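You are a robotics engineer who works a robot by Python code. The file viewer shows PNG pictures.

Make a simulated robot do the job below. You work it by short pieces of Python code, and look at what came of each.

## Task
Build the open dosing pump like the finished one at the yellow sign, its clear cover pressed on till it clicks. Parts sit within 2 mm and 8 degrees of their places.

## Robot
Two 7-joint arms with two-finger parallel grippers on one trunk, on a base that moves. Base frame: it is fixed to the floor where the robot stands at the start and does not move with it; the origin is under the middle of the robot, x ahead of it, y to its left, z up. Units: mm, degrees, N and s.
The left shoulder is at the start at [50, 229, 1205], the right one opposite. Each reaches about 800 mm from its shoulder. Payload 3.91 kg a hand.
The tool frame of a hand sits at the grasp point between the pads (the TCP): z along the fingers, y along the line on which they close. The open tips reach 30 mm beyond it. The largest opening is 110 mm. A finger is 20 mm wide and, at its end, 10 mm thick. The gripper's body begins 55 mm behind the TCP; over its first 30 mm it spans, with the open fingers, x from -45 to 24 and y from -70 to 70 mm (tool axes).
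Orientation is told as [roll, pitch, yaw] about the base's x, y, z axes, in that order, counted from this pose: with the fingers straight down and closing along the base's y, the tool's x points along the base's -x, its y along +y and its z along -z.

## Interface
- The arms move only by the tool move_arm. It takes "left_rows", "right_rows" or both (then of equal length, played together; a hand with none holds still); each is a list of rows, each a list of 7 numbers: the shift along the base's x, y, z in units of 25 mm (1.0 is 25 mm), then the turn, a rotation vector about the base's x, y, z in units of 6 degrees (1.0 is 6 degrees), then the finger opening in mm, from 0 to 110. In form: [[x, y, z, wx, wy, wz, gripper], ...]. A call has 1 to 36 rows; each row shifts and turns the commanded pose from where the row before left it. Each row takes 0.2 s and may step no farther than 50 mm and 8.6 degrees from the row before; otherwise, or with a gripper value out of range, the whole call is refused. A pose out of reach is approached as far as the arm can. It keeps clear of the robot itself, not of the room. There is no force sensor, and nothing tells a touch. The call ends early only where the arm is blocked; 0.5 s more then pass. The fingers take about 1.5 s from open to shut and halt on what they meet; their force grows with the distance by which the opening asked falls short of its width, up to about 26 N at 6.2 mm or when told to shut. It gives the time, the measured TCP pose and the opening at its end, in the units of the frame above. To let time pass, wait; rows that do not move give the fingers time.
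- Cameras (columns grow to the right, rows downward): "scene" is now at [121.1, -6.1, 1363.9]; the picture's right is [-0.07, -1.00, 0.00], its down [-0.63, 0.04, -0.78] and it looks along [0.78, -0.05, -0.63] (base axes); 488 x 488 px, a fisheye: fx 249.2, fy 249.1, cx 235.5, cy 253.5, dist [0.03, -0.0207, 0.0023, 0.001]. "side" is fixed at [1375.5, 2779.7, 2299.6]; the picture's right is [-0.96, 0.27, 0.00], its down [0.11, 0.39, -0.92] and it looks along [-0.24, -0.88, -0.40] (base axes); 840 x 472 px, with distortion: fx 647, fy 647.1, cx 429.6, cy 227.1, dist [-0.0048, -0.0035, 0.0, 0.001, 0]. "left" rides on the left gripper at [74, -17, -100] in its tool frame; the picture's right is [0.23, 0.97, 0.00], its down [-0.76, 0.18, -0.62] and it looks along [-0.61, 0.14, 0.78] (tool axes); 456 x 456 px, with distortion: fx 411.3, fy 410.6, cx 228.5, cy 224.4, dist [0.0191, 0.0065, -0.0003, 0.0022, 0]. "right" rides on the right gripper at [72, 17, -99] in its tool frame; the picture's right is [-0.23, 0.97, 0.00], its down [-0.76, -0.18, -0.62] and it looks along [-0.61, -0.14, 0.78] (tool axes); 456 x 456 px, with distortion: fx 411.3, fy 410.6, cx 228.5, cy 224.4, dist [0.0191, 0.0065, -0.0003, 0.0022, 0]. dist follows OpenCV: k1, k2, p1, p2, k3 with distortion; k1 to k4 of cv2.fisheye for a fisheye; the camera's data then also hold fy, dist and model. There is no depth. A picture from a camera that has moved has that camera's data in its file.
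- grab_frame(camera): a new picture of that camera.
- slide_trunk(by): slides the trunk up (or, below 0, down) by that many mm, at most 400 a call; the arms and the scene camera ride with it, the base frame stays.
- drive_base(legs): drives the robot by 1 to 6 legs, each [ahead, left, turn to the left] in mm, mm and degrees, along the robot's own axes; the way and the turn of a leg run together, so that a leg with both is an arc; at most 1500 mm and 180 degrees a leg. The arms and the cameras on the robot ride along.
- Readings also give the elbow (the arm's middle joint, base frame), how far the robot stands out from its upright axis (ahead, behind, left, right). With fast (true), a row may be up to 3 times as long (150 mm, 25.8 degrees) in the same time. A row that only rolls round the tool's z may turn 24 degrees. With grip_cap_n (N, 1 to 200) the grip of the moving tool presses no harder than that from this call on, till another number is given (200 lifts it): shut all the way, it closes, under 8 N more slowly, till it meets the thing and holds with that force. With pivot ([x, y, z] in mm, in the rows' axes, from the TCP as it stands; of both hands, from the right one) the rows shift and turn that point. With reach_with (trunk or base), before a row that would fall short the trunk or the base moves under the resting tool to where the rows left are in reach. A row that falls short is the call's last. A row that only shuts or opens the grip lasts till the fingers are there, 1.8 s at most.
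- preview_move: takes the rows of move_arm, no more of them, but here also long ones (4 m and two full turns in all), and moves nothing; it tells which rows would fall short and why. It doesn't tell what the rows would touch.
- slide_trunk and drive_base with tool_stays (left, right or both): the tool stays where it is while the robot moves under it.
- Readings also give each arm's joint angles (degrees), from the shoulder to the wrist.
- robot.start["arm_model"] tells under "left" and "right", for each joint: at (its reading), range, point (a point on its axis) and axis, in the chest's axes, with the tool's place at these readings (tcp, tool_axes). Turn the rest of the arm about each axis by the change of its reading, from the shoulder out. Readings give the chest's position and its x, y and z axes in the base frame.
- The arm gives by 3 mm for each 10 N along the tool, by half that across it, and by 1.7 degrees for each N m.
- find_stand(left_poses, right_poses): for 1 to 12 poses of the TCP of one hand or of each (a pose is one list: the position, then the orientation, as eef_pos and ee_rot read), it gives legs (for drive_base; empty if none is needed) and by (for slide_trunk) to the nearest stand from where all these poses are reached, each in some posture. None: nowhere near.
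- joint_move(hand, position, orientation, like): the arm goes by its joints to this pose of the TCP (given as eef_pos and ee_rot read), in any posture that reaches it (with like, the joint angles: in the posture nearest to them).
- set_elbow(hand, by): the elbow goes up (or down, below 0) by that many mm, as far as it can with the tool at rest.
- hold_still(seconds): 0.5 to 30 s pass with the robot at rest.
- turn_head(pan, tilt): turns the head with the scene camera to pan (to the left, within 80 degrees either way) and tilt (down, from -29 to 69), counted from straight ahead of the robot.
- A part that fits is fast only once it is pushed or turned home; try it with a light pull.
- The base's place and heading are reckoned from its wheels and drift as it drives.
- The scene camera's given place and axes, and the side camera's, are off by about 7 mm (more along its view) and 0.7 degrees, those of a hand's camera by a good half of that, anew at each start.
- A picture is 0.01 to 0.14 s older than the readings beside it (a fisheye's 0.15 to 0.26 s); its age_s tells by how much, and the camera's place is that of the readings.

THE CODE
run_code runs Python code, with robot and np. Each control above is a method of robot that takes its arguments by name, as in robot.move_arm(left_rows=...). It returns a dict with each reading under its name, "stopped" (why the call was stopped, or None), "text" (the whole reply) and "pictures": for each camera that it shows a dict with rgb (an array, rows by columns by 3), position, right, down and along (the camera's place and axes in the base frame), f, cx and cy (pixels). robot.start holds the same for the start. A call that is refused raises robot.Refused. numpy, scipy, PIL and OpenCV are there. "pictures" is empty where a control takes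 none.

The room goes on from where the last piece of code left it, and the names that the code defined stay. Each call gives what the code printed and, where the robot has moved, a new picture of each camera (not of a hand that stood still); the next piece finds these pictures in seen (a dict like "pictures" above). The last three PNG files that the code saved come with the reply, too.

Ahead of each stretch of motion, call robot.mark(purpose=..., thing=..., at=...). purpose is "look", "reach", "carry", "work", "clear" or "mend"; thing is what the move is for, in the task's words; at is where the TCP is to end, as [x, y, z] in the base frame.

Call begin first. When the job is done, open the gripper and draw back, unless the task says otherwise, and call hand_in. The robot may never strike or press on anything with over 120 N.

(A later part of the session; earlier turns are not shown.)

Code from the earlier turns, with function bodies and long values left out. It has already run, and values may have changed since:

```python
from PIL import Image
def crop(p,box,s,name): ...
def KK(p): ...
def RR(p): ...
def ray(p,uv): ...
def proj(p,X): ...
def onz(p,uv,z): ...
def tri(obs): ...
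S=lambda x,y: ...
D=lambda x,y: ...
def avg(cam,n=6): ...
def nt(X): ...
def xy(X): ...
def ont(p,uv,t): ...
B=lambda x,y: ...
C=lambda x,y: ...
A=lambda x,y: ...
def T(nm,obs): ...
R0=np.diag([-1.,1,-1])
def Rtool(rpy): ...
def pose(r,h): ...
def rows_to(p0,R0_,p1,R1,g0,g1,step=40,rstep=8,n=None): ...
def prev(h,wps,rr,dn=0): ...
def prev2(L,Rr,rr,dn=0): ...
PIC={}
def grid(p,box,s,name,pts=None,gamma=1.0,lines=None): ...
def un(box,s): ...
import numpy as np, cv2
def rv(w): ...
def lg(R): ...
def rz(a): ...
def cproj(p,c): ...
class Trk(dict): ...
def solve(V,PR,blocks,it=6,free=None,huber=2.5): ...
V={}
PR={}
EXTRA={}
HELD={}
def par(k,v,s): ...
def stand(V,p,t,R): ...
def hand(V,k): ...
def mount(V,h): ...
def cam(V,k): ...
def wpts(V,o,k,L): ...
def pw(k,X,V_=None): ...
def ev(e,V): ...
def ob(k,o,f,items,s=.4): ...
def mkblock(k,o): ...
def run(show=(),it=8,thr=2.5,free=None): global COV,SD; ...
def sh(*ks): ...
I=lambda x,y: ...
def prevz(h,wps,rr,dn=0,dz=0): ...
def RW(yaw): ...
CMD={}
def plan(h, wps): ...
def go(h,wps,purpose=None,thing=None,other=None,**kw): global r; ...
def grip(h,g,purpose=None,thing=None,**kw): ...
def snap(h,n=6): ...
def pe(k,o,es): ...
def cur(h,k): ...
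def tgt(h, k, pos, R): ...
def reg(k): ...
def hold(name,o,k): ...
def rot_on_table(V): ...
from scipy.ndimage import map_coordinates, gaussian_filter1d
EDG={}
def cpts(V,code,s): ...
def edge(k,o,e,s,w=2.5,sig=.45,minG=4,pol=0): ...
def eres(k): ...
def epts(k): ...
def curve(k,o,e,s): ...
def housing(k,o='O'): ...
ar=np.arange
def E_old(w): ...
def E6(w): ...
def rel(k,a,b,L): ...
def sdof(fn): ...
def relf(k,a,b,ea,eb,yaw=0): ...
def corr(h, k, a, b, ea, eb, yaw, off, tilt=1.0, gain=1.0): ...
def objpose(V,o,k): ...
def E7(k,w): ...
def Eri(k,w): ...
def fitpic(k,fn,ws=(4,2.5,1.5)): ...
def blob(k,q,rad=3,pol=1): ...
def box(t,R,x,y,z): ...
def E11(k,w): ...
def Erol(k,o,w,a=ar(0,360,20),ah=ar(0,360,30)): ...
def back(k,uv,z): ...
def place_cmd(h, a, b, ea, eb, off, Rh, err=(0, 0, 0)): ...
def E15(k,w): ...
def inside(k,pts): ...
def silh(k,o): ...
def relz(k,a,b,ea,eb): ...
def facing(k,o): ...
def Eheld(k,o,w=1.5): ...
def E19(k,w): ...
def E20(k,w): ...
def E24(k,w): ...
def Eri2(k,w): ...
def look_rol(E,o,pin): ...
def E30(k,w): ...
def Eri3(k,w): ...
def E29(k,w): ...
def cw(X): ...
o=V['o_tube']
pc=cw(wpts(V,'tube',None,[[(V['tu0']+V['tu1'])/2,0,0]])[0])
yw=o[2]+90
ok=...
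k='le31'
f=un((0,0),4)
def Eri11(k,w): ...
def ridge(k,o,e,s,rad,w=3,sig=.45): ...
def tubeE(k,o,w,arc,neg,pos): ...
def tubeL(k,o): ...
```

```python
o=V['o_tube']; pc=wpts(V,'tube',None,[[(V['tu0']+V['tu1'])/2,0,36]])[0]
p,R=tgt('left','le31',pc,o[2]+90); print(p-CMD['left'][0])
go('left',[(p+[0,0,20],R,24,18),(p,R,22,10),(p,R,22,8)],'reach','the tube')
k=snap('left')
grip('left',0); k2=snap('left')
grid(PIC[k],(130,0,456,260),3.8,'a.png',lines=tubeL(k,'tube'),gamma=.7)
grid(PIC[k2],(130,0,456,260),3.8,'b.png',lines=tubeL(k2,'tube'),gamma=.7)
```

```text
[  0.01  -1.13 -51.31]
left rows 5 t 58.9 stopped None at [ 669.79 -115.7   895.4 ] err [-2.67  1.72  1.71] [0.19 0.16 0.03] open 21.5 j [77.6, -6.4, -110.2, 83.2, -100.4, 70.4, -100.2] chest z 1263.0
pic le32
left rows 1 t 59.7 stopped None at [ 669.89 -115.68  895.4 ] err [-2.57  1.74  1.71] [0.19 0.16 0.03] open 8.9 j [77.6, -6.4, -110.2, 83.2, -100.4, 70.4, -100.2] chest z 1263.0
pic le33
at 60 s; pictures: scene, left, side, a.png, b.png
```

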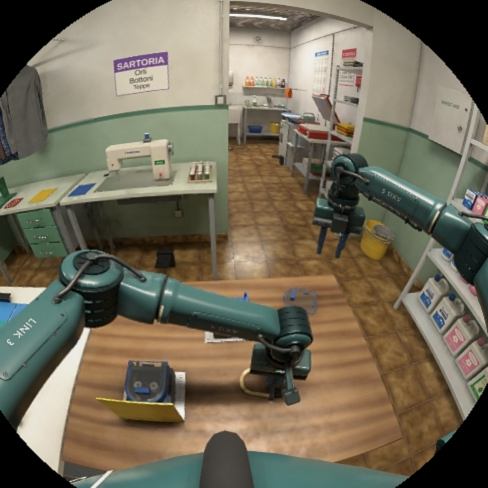

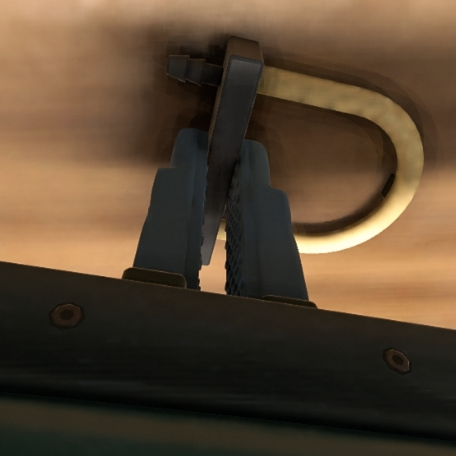

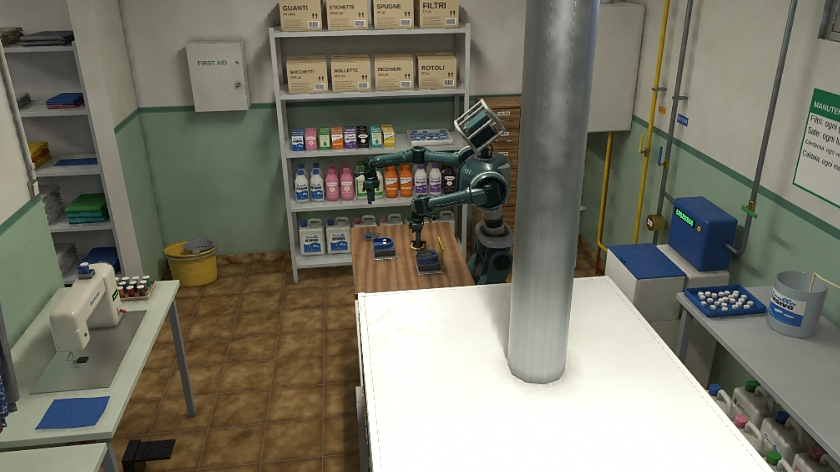

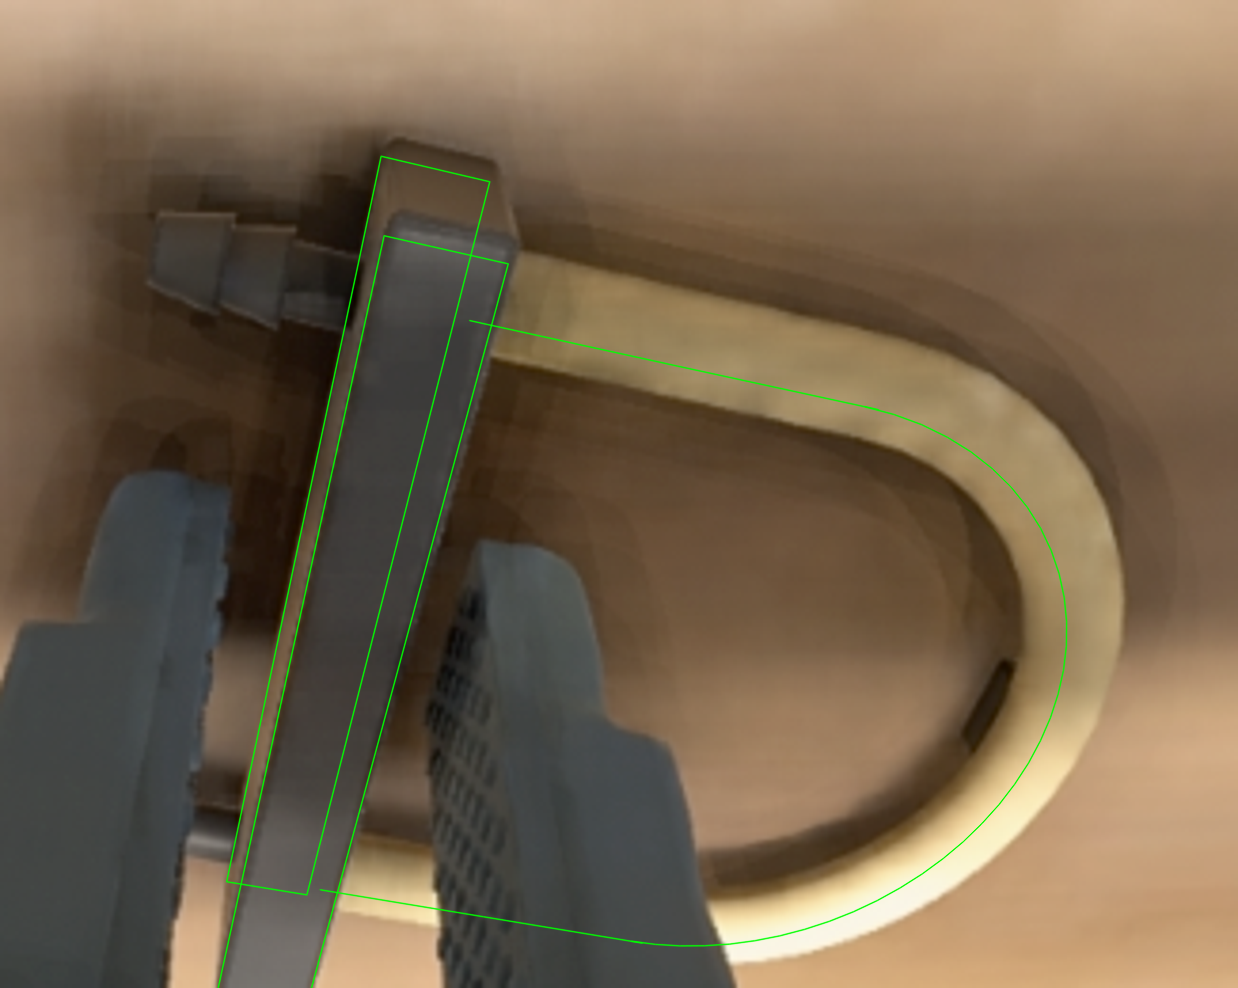

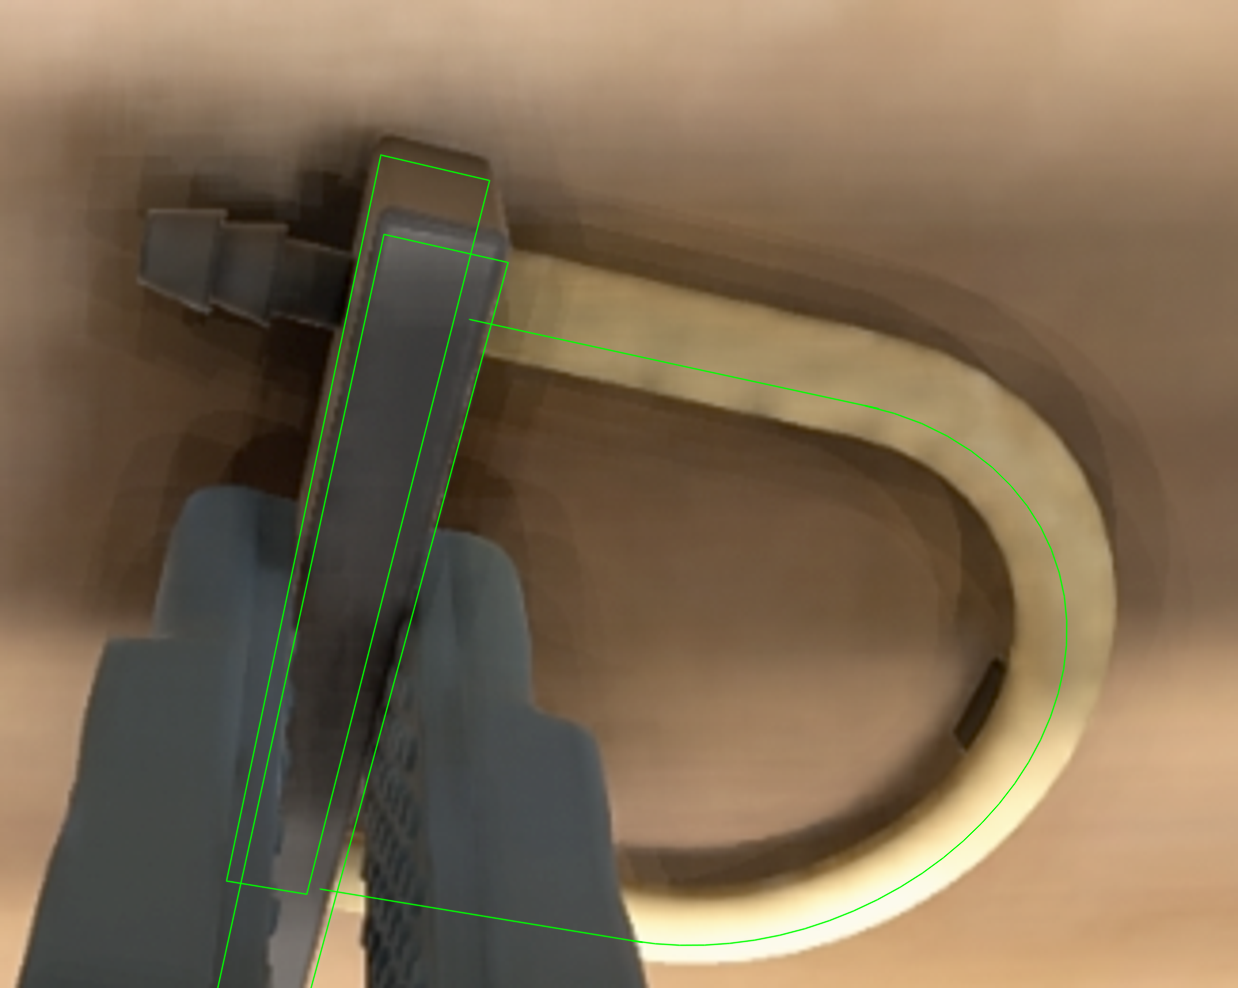

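```python
f=un((130,0),3.8)
ob('le32','tube',f,[('tu1,-tv,tz',(391,210)),('tu0,-tv,tz',(521,238)),('tu1,-tv,0',(390,136)),('tu0,-tv,0',(498,160))],.7)
run(free=['h_le32'],thr=99)
for w in (3,2):
    print(tubeE('le32','tube',w,ar(100,270,10),ar(3,33,5),ar(27,35,3))); edge('le32','tube','s,tv,tz',[37.5,39.5,41.5,43.5],w); edge('le32','tube','tu0,s,tz',[-34,-28,-22,30,36],w); run(thr=3.5)
hold('tubeH','tube','le32'); PR['o_tubeH']=(PR['o_tubeH'][0],np.array([2,2,2,1.5,1.5,2]))
ob('le33','tubeH',f,[('tu1,-tv,tz',(382,208)),('tu0,-tv,tz',(512,236)),('tu1,-tv,0',(381,134)),('tu0,-tv,0',(489,158))],.7)
EXTRA['same3233']=lambda V:np.r_[(hand(V,'le32')[0]-hand(V,'le33')[0])/.3,lg(hand(V,'le32')[1]@hand(V,'le33')[1].T)/.15]
def tubeT(V):
    t,R=objpose(V,'tubeH','le33'); return np.r_[(t[2]-V['zt'])/.3,R[:2,2]/.008]
EXTRA['tubeT']=tubeT
run(free=['o_tubeH','h_le33'],thr=99)
print(tubeE('le33','tubeH',2,ar(94,270,10),ar(3,33,5),[])); run(['o_tubeH','tv','tu1','tz','tr','tc','tzc','h_le32'],thr=3.5); eres('le32'); eres('le33')
print(lg(R0@rv(V['o_tubeH'][3:])@HELD['tubeH']))
PL='(tu0+tu1)/2,0,0'; SL='(su0+su1)/2,0,wz'
def hand_for(a,b,yaw):
    return objpose(V,b,None)[1]@rz(yaw)@(rv(V['o_'+a][3:])@HELD[a]).T
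Rp=hand_for('tubeH','O',0); p=cw(place_cmd('left','tubeH','O',PL,SL,[0,0,12],Rp,err=(-2,1,1.7))); Rp=rz(-V['st3'][2]-.15)@Rp; print(p,lg(Rp@R0))
c=CMD['left'][0]; R=CMD['left'][1]
ok=go('left',[(c+[0,0,20],R,0,20),(c+[8,3,62],-8,0,42),([770,-80,1000],35,0,35),([870,-38,1003],84,0,35),(p+[-2,0,12],Rp,0,20),(p,Rp,0,10),(p,Rp,0,10),(p,Rp,0,10)],'carry','the tube')
if ok:
    k=snap('left'); k2=snap('right',10)
    grid(PIC[k],(130,0,456,290),3.8,'a.png',lines=[(l,(255,0,0)) for l in tubeL(k,'tubeH')]+housing(k),gamma=.7)
```

```text
cost 5 n 3122
[np.float64(4.44), np.float64(4.48), np.float64(3.46)]
cost 1899 n 3156
[np.float64(4.39), np.float64(4.49), np.float64(3.46)]
cost 1889 n 3156
cost 4 n 3173
[np.float64(3.8), np.float64(4.43)]
cost 1900 n 3197
o_tubeH [ 0.91 40.92 36.77  0.04 -0.34 -0.38] +- [0.22 0.18 0.59 0.24 0.23 0.16]
tv 39.67 +- [0.1]
tu1 45.48 +- [0.1]
tz 21.1 +- [0.3]
tr 31.17 +- [0.07]
tc 1.44 +- [0.12]
tzc 8.9 +- [0.29]
h_le32 [ 1.37 -0.59  0.32 -0.05  0.06  0.11] +- [0.25 0.24 0.23 0.08 0.08 0.08]
   e_le32_tube_tc+tr*C,tr*S,tzc_100 16 mean -0.00 sd 0.47
   e_le32_tube_s,-tr,tzc_3 6 mean -0.21 sd 0.09
   e_le32_tube_s,tr,tzc_27 3 mean -0.25 sd 0.32
   e_le32_tube_s,tv,tz_37.5 4 mean 0.15 sd 0.11
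   e_le32_tube_tu0,s,tz_-34 5 mean 0.28 sd 0.42
   e_le33_tubeH_tc+tr*C,tr*S,tzc_94 18 mean -0.01 sd 0.30
   e_le33_tubeH_s,-tr,tzc_3 6 mean 0.03 sd 0.09
[  0.56  -0.69 -89.5 ]
[892.1  -30.93 975.7 ] [-0.57  0.69 90.93]
left rows 21 t 64.1 stopped None at [891.2  -29.73 976.8 ] err [-0.9   1.21  1.1 ] [ 0.   -0.08  0.17] open 8.9 j [82.9, -4.6, -98.5, 42.5, -88.5, 78.9, -41.7] chest z 1263.0
pic le34
pic ri12
at 64 s; pictures: scene, left, side, a.png
```

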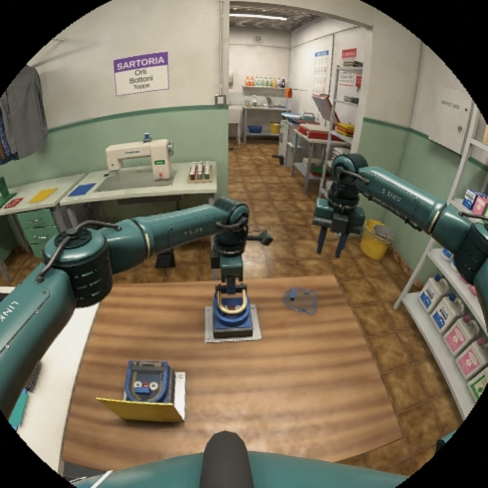

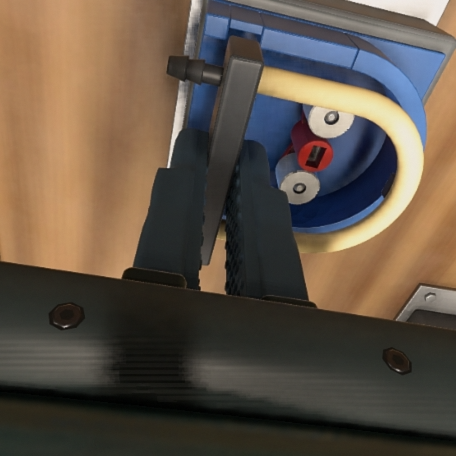

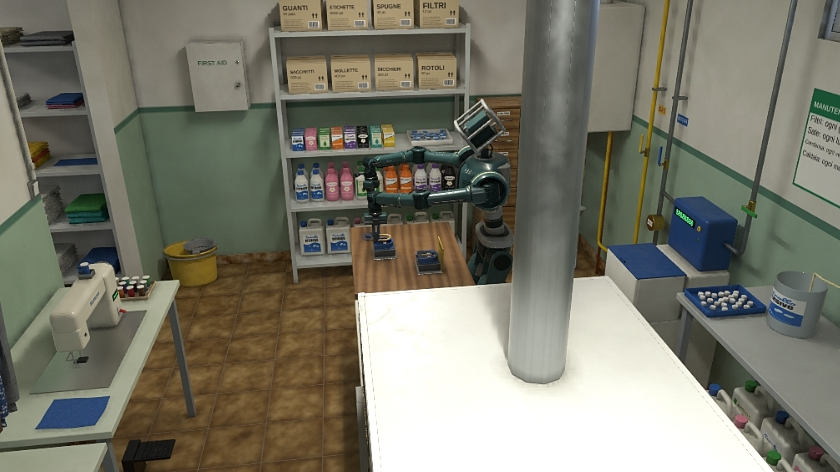

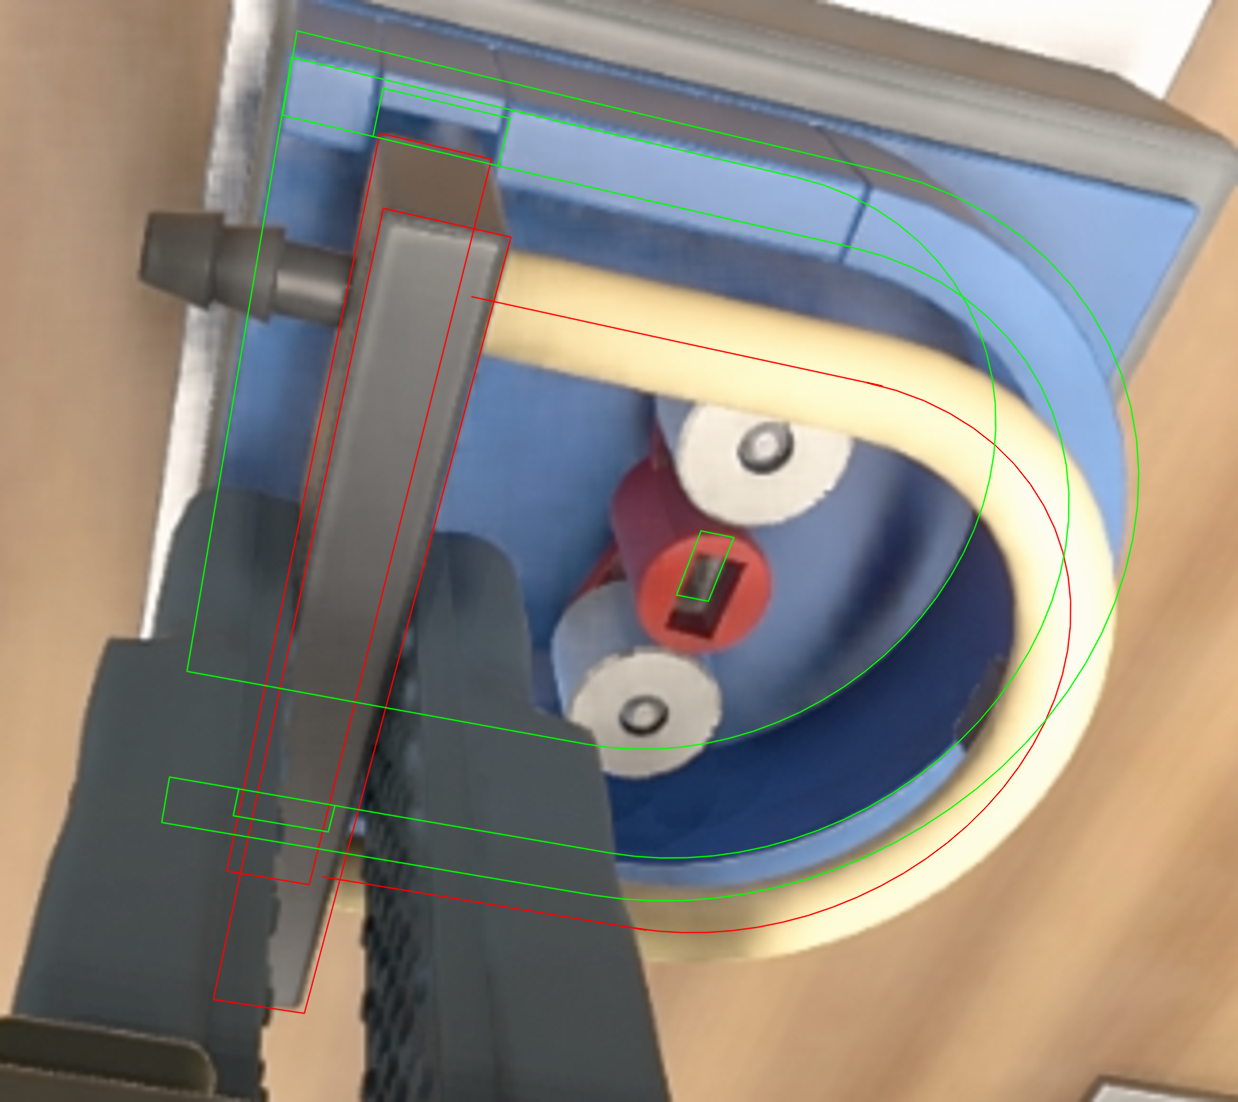

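```python
k='le34'; f=un((130,0),3.8)
ob(k,'O',f,[('ue,-Ri,wz',(283,130)),('su1,-Ri,wz',(367,149)),('su0,-Ri,wz',(495,180)),('su0,-sv,wz',(500,133)),('su1,-sv,wz',(377,103)),('fu,-fv,fz',(1198,208))],.7)
run(free=['h_le34'],thr=99)
def E34(k,w):
    edge(k,'O','Ro*C,Ro*S,wz',ar(200,262,6),w); edge(k,'O','Ri*C,Ri*S,wz',list(ar(96,135,6))+list(ar(236,268,6)),w); edge(k,'O','s,-Ri,wz',ar(3,33,5),w); edge(k,'O','fu,s,fz',ar(-41,-22,4),w)
    edge(k,'O','s,-sv,wz',[36,38,40,42],w); edge(k,'O','ue,s,wz',[-42,-40,-38],w); edge(k,'rotR','rhub*C,rhub*S,hubz',ar(0,360,24),w)
fitpic(k,E34,(2.5,1.5))
for e in ('-rp,0,pinz','rp,0,pinz'):
    q0=pe(k,'rotR',[e])[0]; q=blob(k,q0,3.5); print(q0,q); ob(k,'rotR',I,[(e,q)],.5)
print(tubeE(k,'tubeH',2,list(ar(110,170,10))+list(ar(200,250,10)),ar(13,33,5),[]))
edge(k,'tubeH','s,tv,tz',[37.5,39,40.5],2); edge(k,'tubeH','tu0,s,tz',[-28,-22,-16,32,36],2)
fitpic('ri12',lambda k,w:(edge(k,'O','Ro*C,Ro*S,fz',ar(215,262,8),w),edge(k,'O','s,-Ro,wz',ar(5,30,8),w)),(2,)) if False else None
run(['o_tubeH','h_le34'],thr=3.5); eres(k)
print(sdof(relf(k,'tubeH','O',PL,SL,0))); print('loop centre',relf(k,'tubeH','O','tc,0,tzc','0,0,wz',0)(V))
grid(PIC[k],(130,0,456,290),3.8,'a.png',epts(k),lines=housing(k),gamma=.7)
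V['h_ri12']=V['h_ri11'].copy()
grid(PIC['ri12'],(0,150,140,320),6,'b.png',lines=[(l,(255,0,0)) for l in tubeL('ri12','tubeH@le34')],gamma=.7)
```

```text
cost 15 n 3221
[331.37 117.04] [331.26 116.26]
[299.17 187.44] [299.01 187.78]
[np.float64(4.14), np.float64(4.44)]
cost 2000 n 3302
o_tubeH [ 0.98 40.75 36.6  -0.04  0.02 -0.16] +- [0.21 0.12 0.56 0.16 0.18 0.11]
h_le34 [-0.17 -1.77  0.79  0.14 -0.04  0.2 ] +- [0.24 0.25 0.21 0.08 0.08 0.08]
   e_le34_O_Ro*C,Ro*S,wz_200 11 mean 0.10 sd 0.48
   e_le34_O_Ri*C,Ri*S,wz_96 13 mean 0.04 sd 0.17
   e_le34_O_s,-Ri,wz_3 6 mean -0.46 sd 0.54
   e_le34_O_fu,s,fz_-41 5 mean -0.02 sd 0.15
   e_le34_O_s,-sv,wz_36 4 mean -0.03 sd 0.11
   e_le34_O_ue,s,wz_-42 3 mean 0.37 sd 0.49
   e_le34_rotR_rhub*C,rhub*S,hubz_0 14 mean 0.05 sd 0.15
   e_le34_tubeH_tc+tr*C,tr*S,tzc_110 11 mean 0.45 sd 0.66
   e_le34_tubeH_s,-tr,tzc_13 4 mean 0.16 sd 0.09
   e_le34_tubeH_s,tv,tz_37.5 2 mean 0.08 sd 0.06
   e_le34_tubeH_tu0,s,tz_-28 4 mean -0.08 sd 0.29
(array([ 1.13, -1.55, 12.28, -0.22, -0.05,  0.06]), array([0.14, 0.19, 0.41, 0.19, 0.18, 0.12]))
loop centre [ 1.49 -1.55 21.03 -0.22 -0.05  0.06]
at 64 s; pictures: a.png, b.png
```

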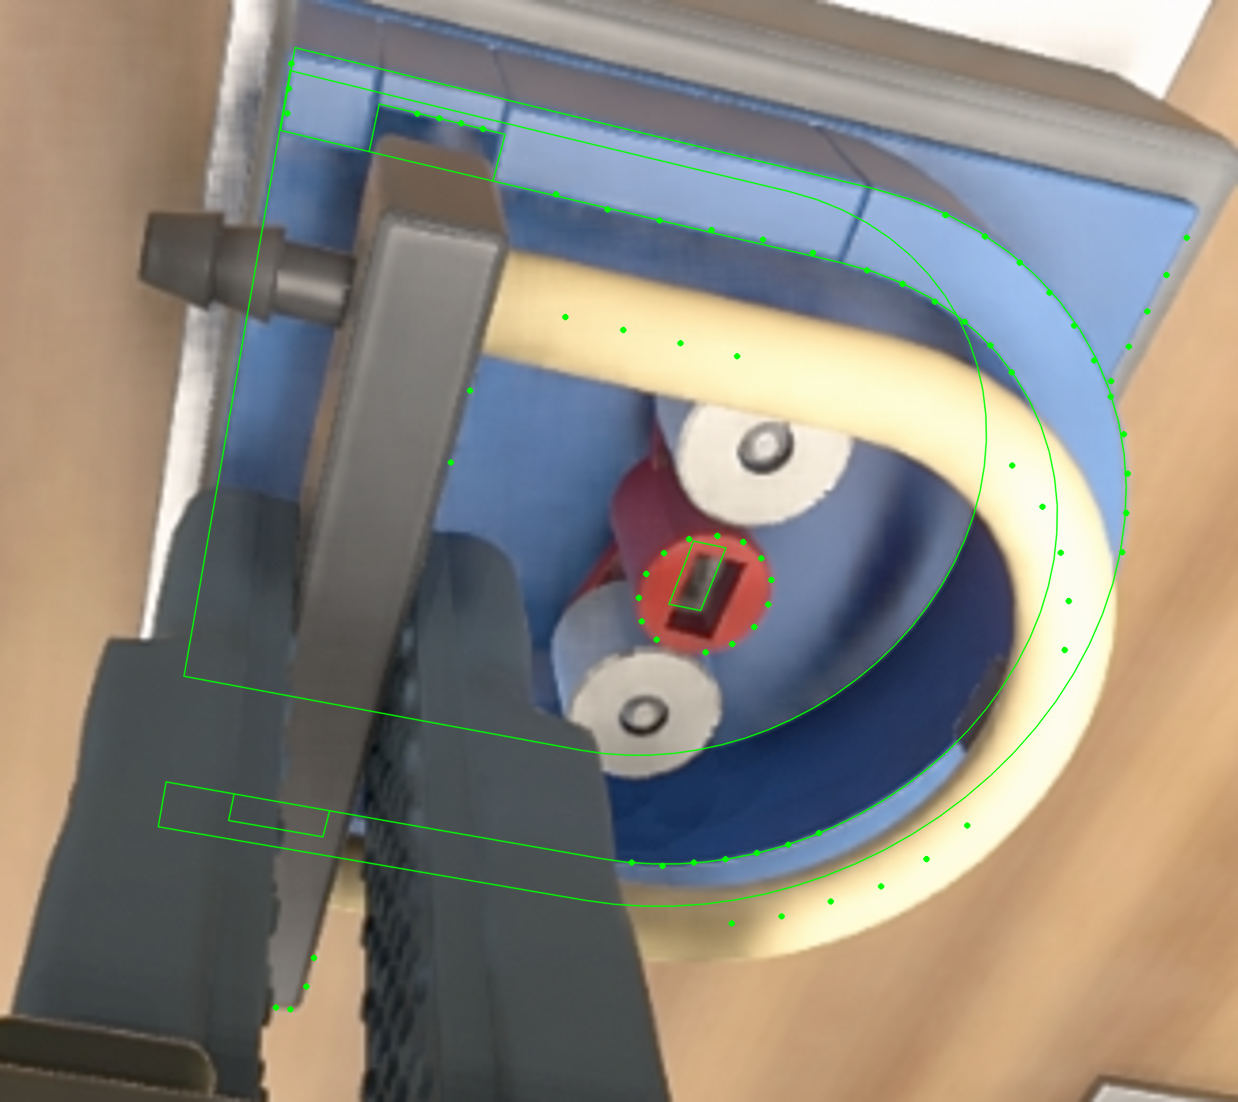

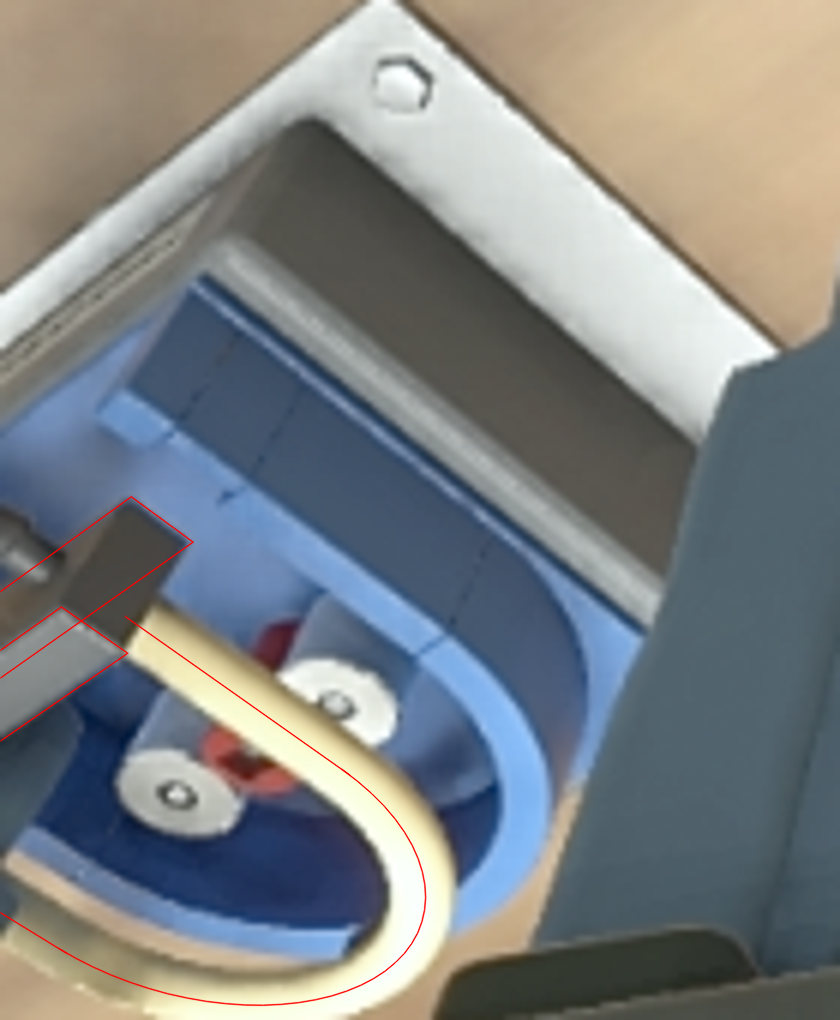

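```python
p,R=corr('left','le34','tubeH','O',PL,SL,0,[-.15,.1,3],tilt=.5)
c=CMD['left'][0]
go('left',[(np.r_[p[:2],c[2]-3],R,0,4),(p,R,0,3.5),(p,R,0,4),(p,R,0,4)],'carry','the tube')
def look_tube():
    k=snap('left'); V['h_'+k]=np.zeros(6); fitpic(k,E34,(6,4,2.5,1.5))
    print('rel',relf(k,'tubeH','O',PL,SL,0)(V),'h',V['h_'+k],'res',np.sqrt(np.mean(np.concatenate([EXTRA[q](V)*a[6] for q,a in EDG.items() if a[0]==k])**2)))
    grid(PIC[k],(130,0,456,290),3.8,'a.png',epts(k),lines=[(l,(255,0,0)) for l in tubeL(k,'tubeH')],gamma=.7)
    return k
k=look_tube()
```

```text
shift [-1.31  1.54 -9.27] turn [ 0.11  0.03 -0.06]
left rows 5 t 65.1 stopped None at [889.13 -28.01 968.8 ] err [-1.66  1.38  2.38] [-0.11 -0.11  0.23] open 8.9 j [82.1, -4.0, -98.9, 43.3, -88.9, 78.1, -41.4] chest z 1263.0
pic le35
rel [-0.38  1.35  3.94 -0.34 -0.04  0.08] h [ 0.32 -0.55  0.46  0.02 -0.03  0.22] res 0.473596759655566
at 65 s; pictures: scene, left, side, a.png
```

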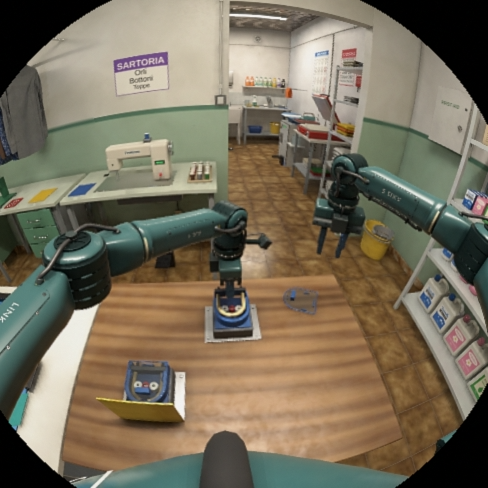

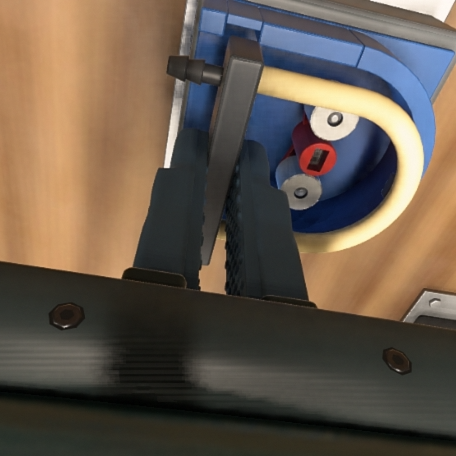

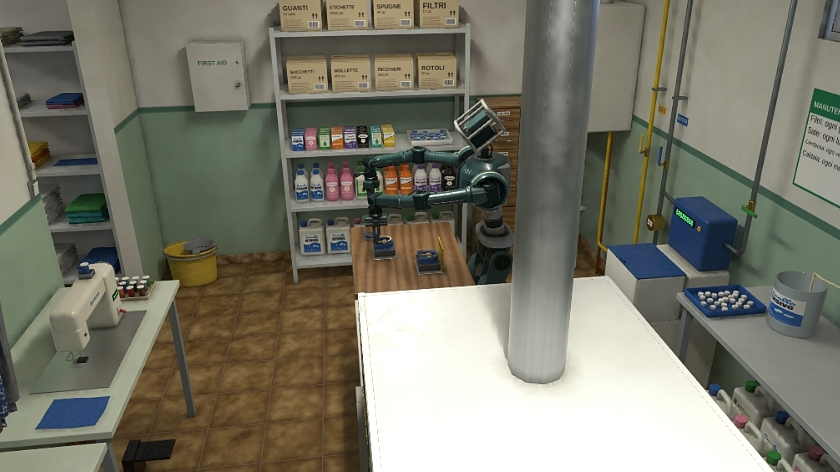

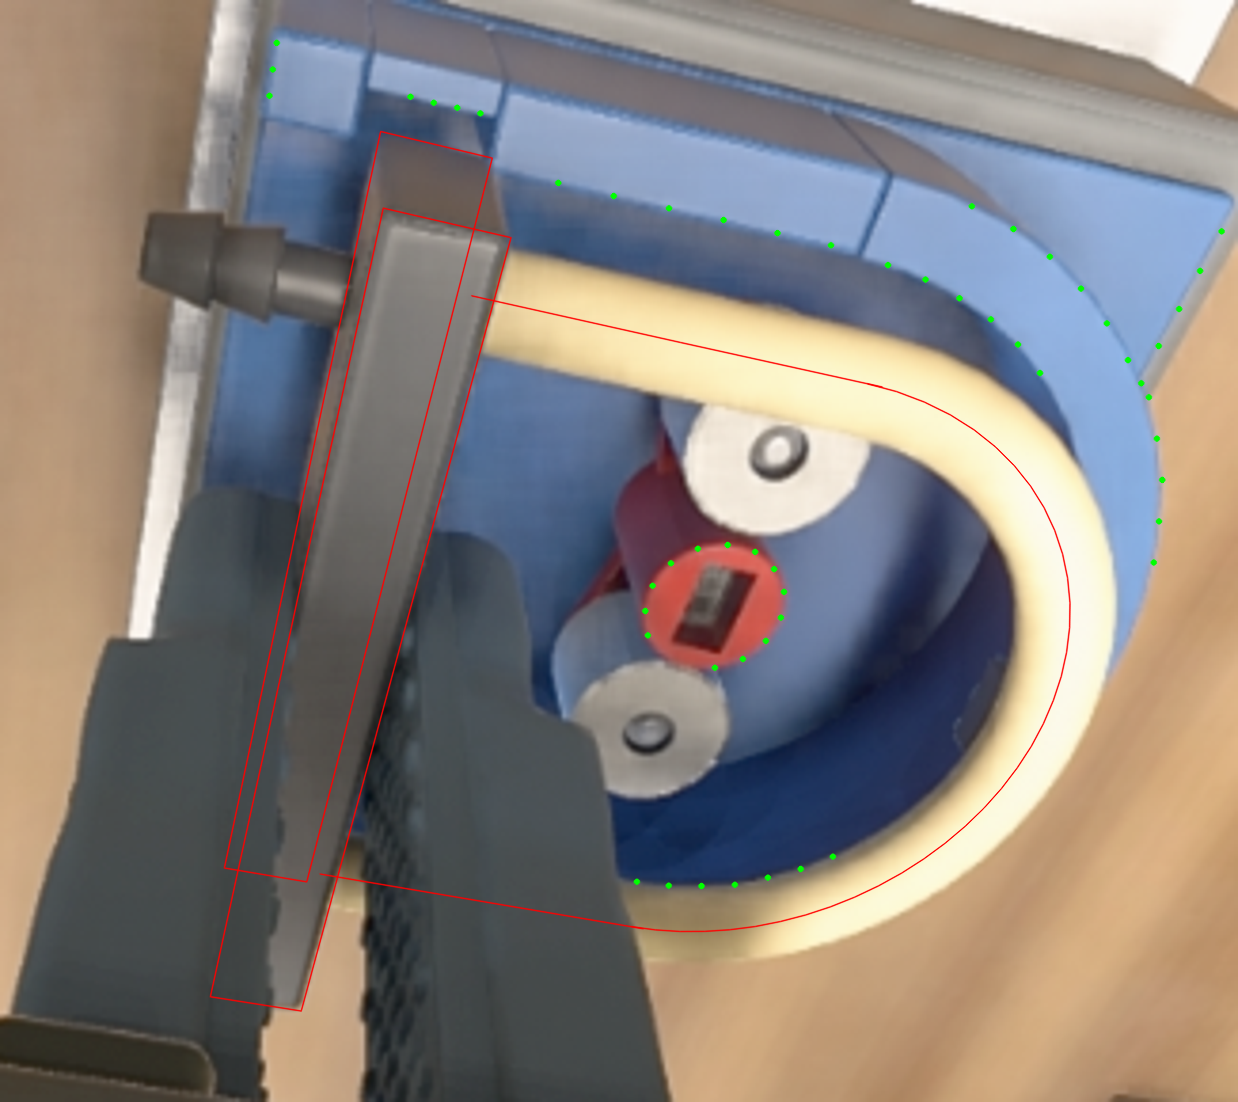

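```python
c,R=CMD['left'][0],CMD['left'][1]; p=c+[.2,-1.1,-1.8]
go('left',[(p,R,0,4),(p,R,0,4),(p,R,0,4)],'carry','the tube')
k=look_tube()
```

```text
left rows 3 t 65.8 stopped None at [889.79 -29.03 968.7 ] err [-1.21  1.46  4.08] [-0.11 -0.11  0.23] open 8.9 j [82.0, -4.2, -98.9, 42.9, -89.0, 77.9, -41.5] chest z 1263.0
pic le36
rel [-0.26  0.38  2.55 -0.38 -0.05  0.07] h [-0.19 -0.48 -0.84 -0.01 -0.05  0.21] res 0.4639554627918654
at 66 s; pictures: scene, side, a.png
```

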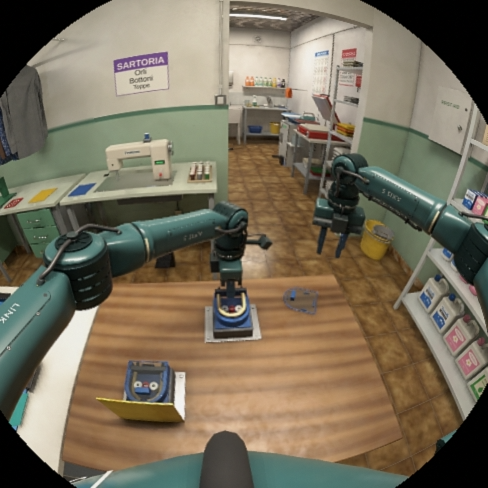

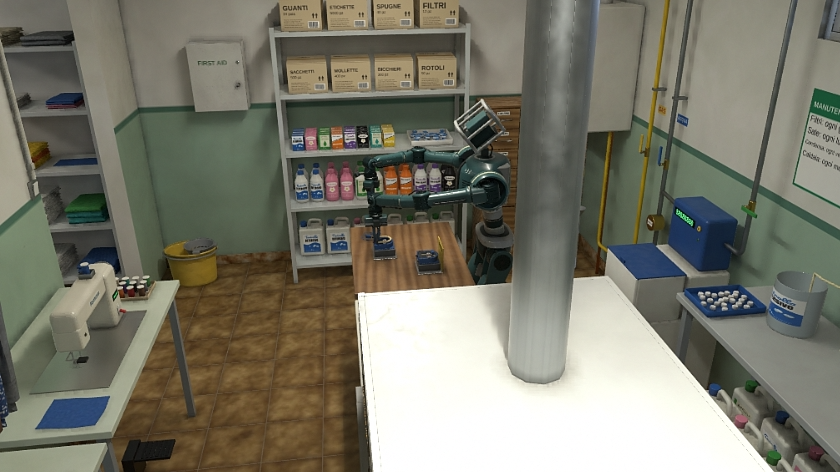

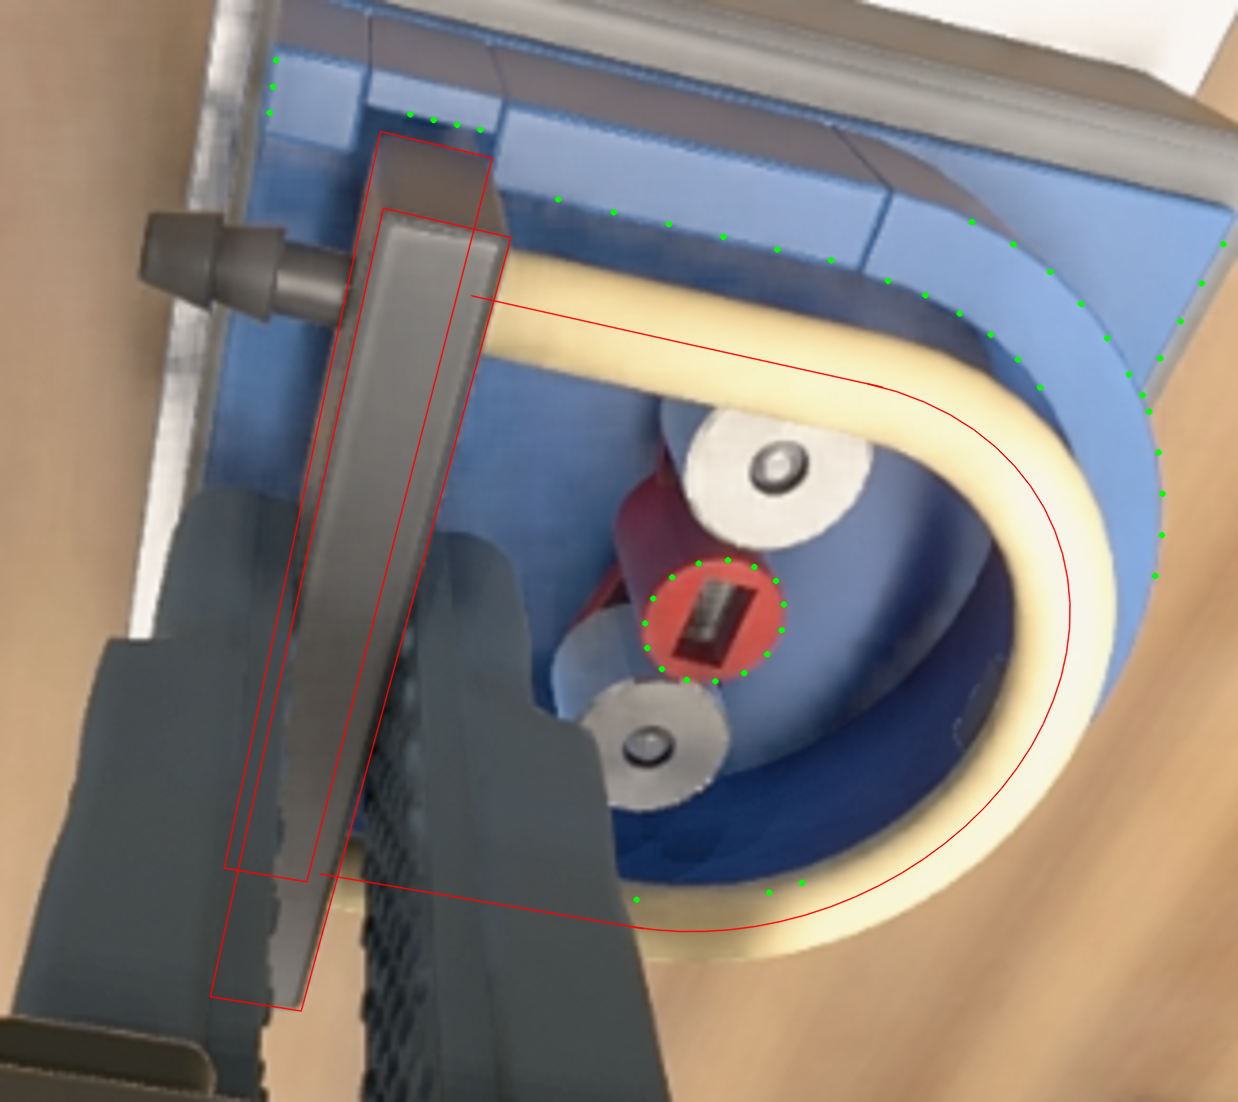

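```python
def E34(k,w):
    edge(k,'O','Ro*C,Ro*S,wz',ar(200,262,6),w); edge(k,'O','Ri*C,Ri*S,wz',ar(230,268,6),w); edge(k,'O','s,-Ri,wz',ar(3,30,5),w)
    edge(k,'O','s,-Ro,wz',ar(3,52,6),w,minG=3); edge(k,'O','ue,s,wz',[-42,-40,-38],w); edge(k,'rotR','rhub*C,rhub*S,hubz',ar(0,360,24),w)
def E34(k,w):
    edge(k,'O','Ro*C,Ro*S,wz',ar(200,262,6),w); edge(k,'O','Ri*C,Ri*S,wz',ar(230,268,6),w); edge(k,'O','s,-Ri,wz',ar(3,30,5),w)
    edge(k,'O','ue,s,wz',[-42,-40,-38],w); edge(k,'rotR','rhub*C,rhub*S,hubz',ar(0,360,24),w)
for key in [q for q,a in EDG.items() if a[0] in('le35','le36')]: EDG.pop(key); EXTRA.pop(key)
c,R=CMD['left'][0],CMD['left'][1]; p=c+[.1,-.25,-8.5]
go('left',[(p,R,0,2.2),(p,R,0,4),(p,R,0,4)],'carry','the tube')
k=look_tube()
```

```text
left rows 6 t 67.1 stopped None at [891.08 -29.55 959.5 ] err [-0.02  1.2   3.38] [-0.11 -0.11  0.23] open 8.9 j [81.1, -4.7, -99.1, 41.6, -89.2, 77.2, -42.2] chest z 1263.0
pic le37
rel [ 0.43  0.46 -5.89 -0.46 -0.08  0.07] h [-0.82  0.19 -0.08 -0.09 -0.08  0.21] res 0.33209643128556177
at 67 s; pictures: scene, left, side, a.png
```

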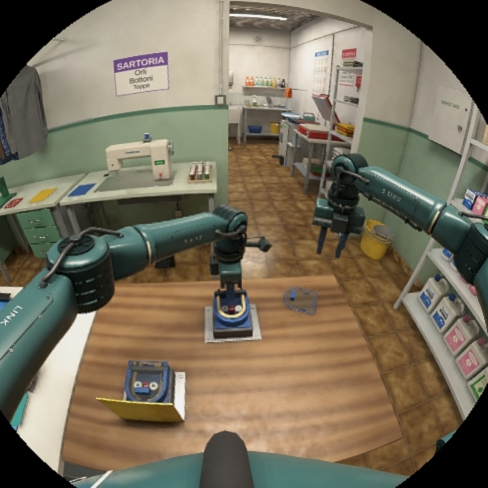

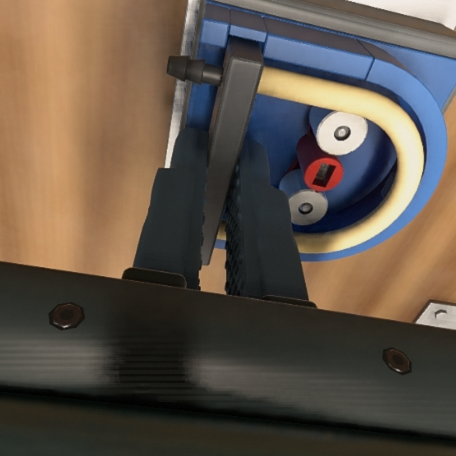

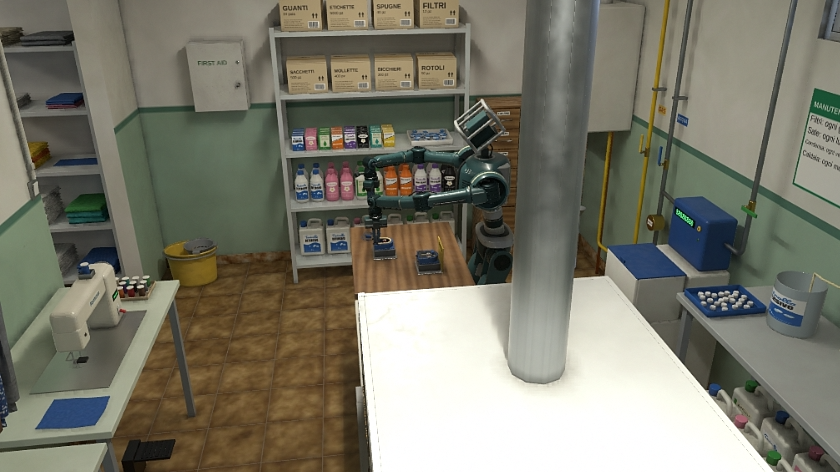

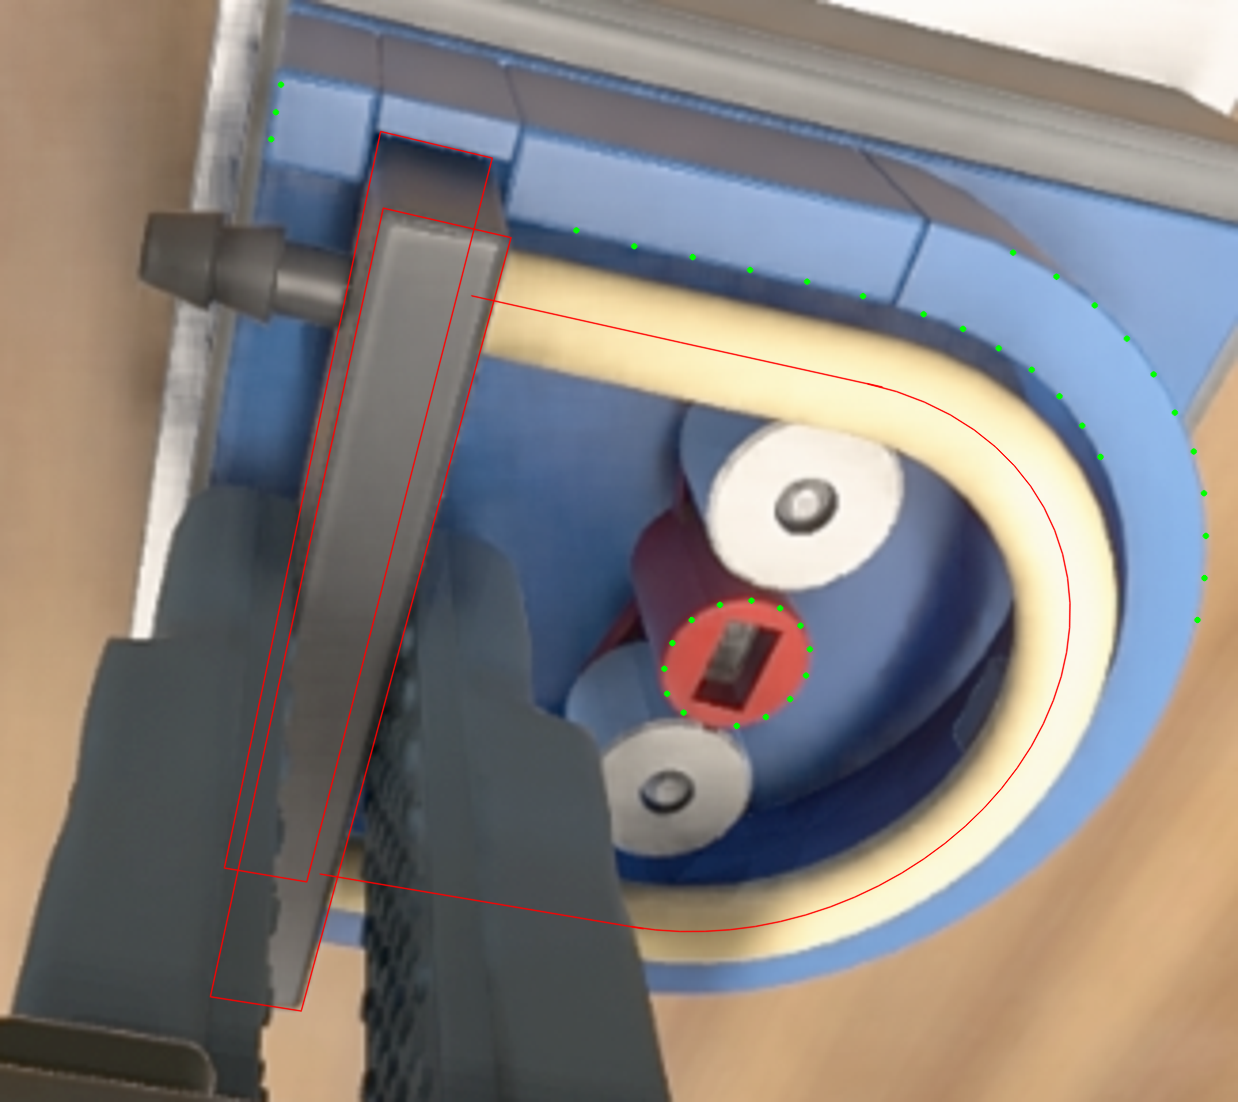

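```python
c,R=CMD['left'][0],CMD['left'][1]; p=c+[-.5,-.25,-20.3]
go('left',[(c+[-.5,-.25,-3],R,0,3),(p,R,0,3),(p,R,0,4),(p,R,0,4)],'work','the tube')
def E38(k,w):
    edge(k,'O','Ro*C,Ro*S,wz',list(ar(96,200,8))+list(ar(224,262,6)),w); edge(k,'O','Ri*C,Ri*S,wz',list(ar(96,170,8))+list(ar(200,268,6)),w); edge(k,'O','s,-Ri,wz',ar(3,30,5),w)
    edge(k,'O','ue,s,wz',[-42,-40,-38],w); edge(k,'rotR','rhub*C,rhub*S,hubz',ar(0,360,24),w)
E34_=E34; E34=E38
k=look_tube(); print(V['wz']-V['fz'])
```

```text
left rows 10 t 69.2 stopped None at [889.58 -29.67 942.3 ] err [-1.02  1.33  6.48] [ 0.19 -0.2   0.43] open 8.9 j [79.2, -6.1, -99.8, 38.7, -89.8, 76.0, -43.4] chest z 1263.1
pic le38
rel [ -0.03   0.15 -22.95  -0.09  -0.11  -0.08] h [ 0.22 -0.25  0.07 -0.02 -0.01 -0.14] res 0.26236843949853006
23.586484189290843
at 69 s; pictures: scene, left, side, a.png
```

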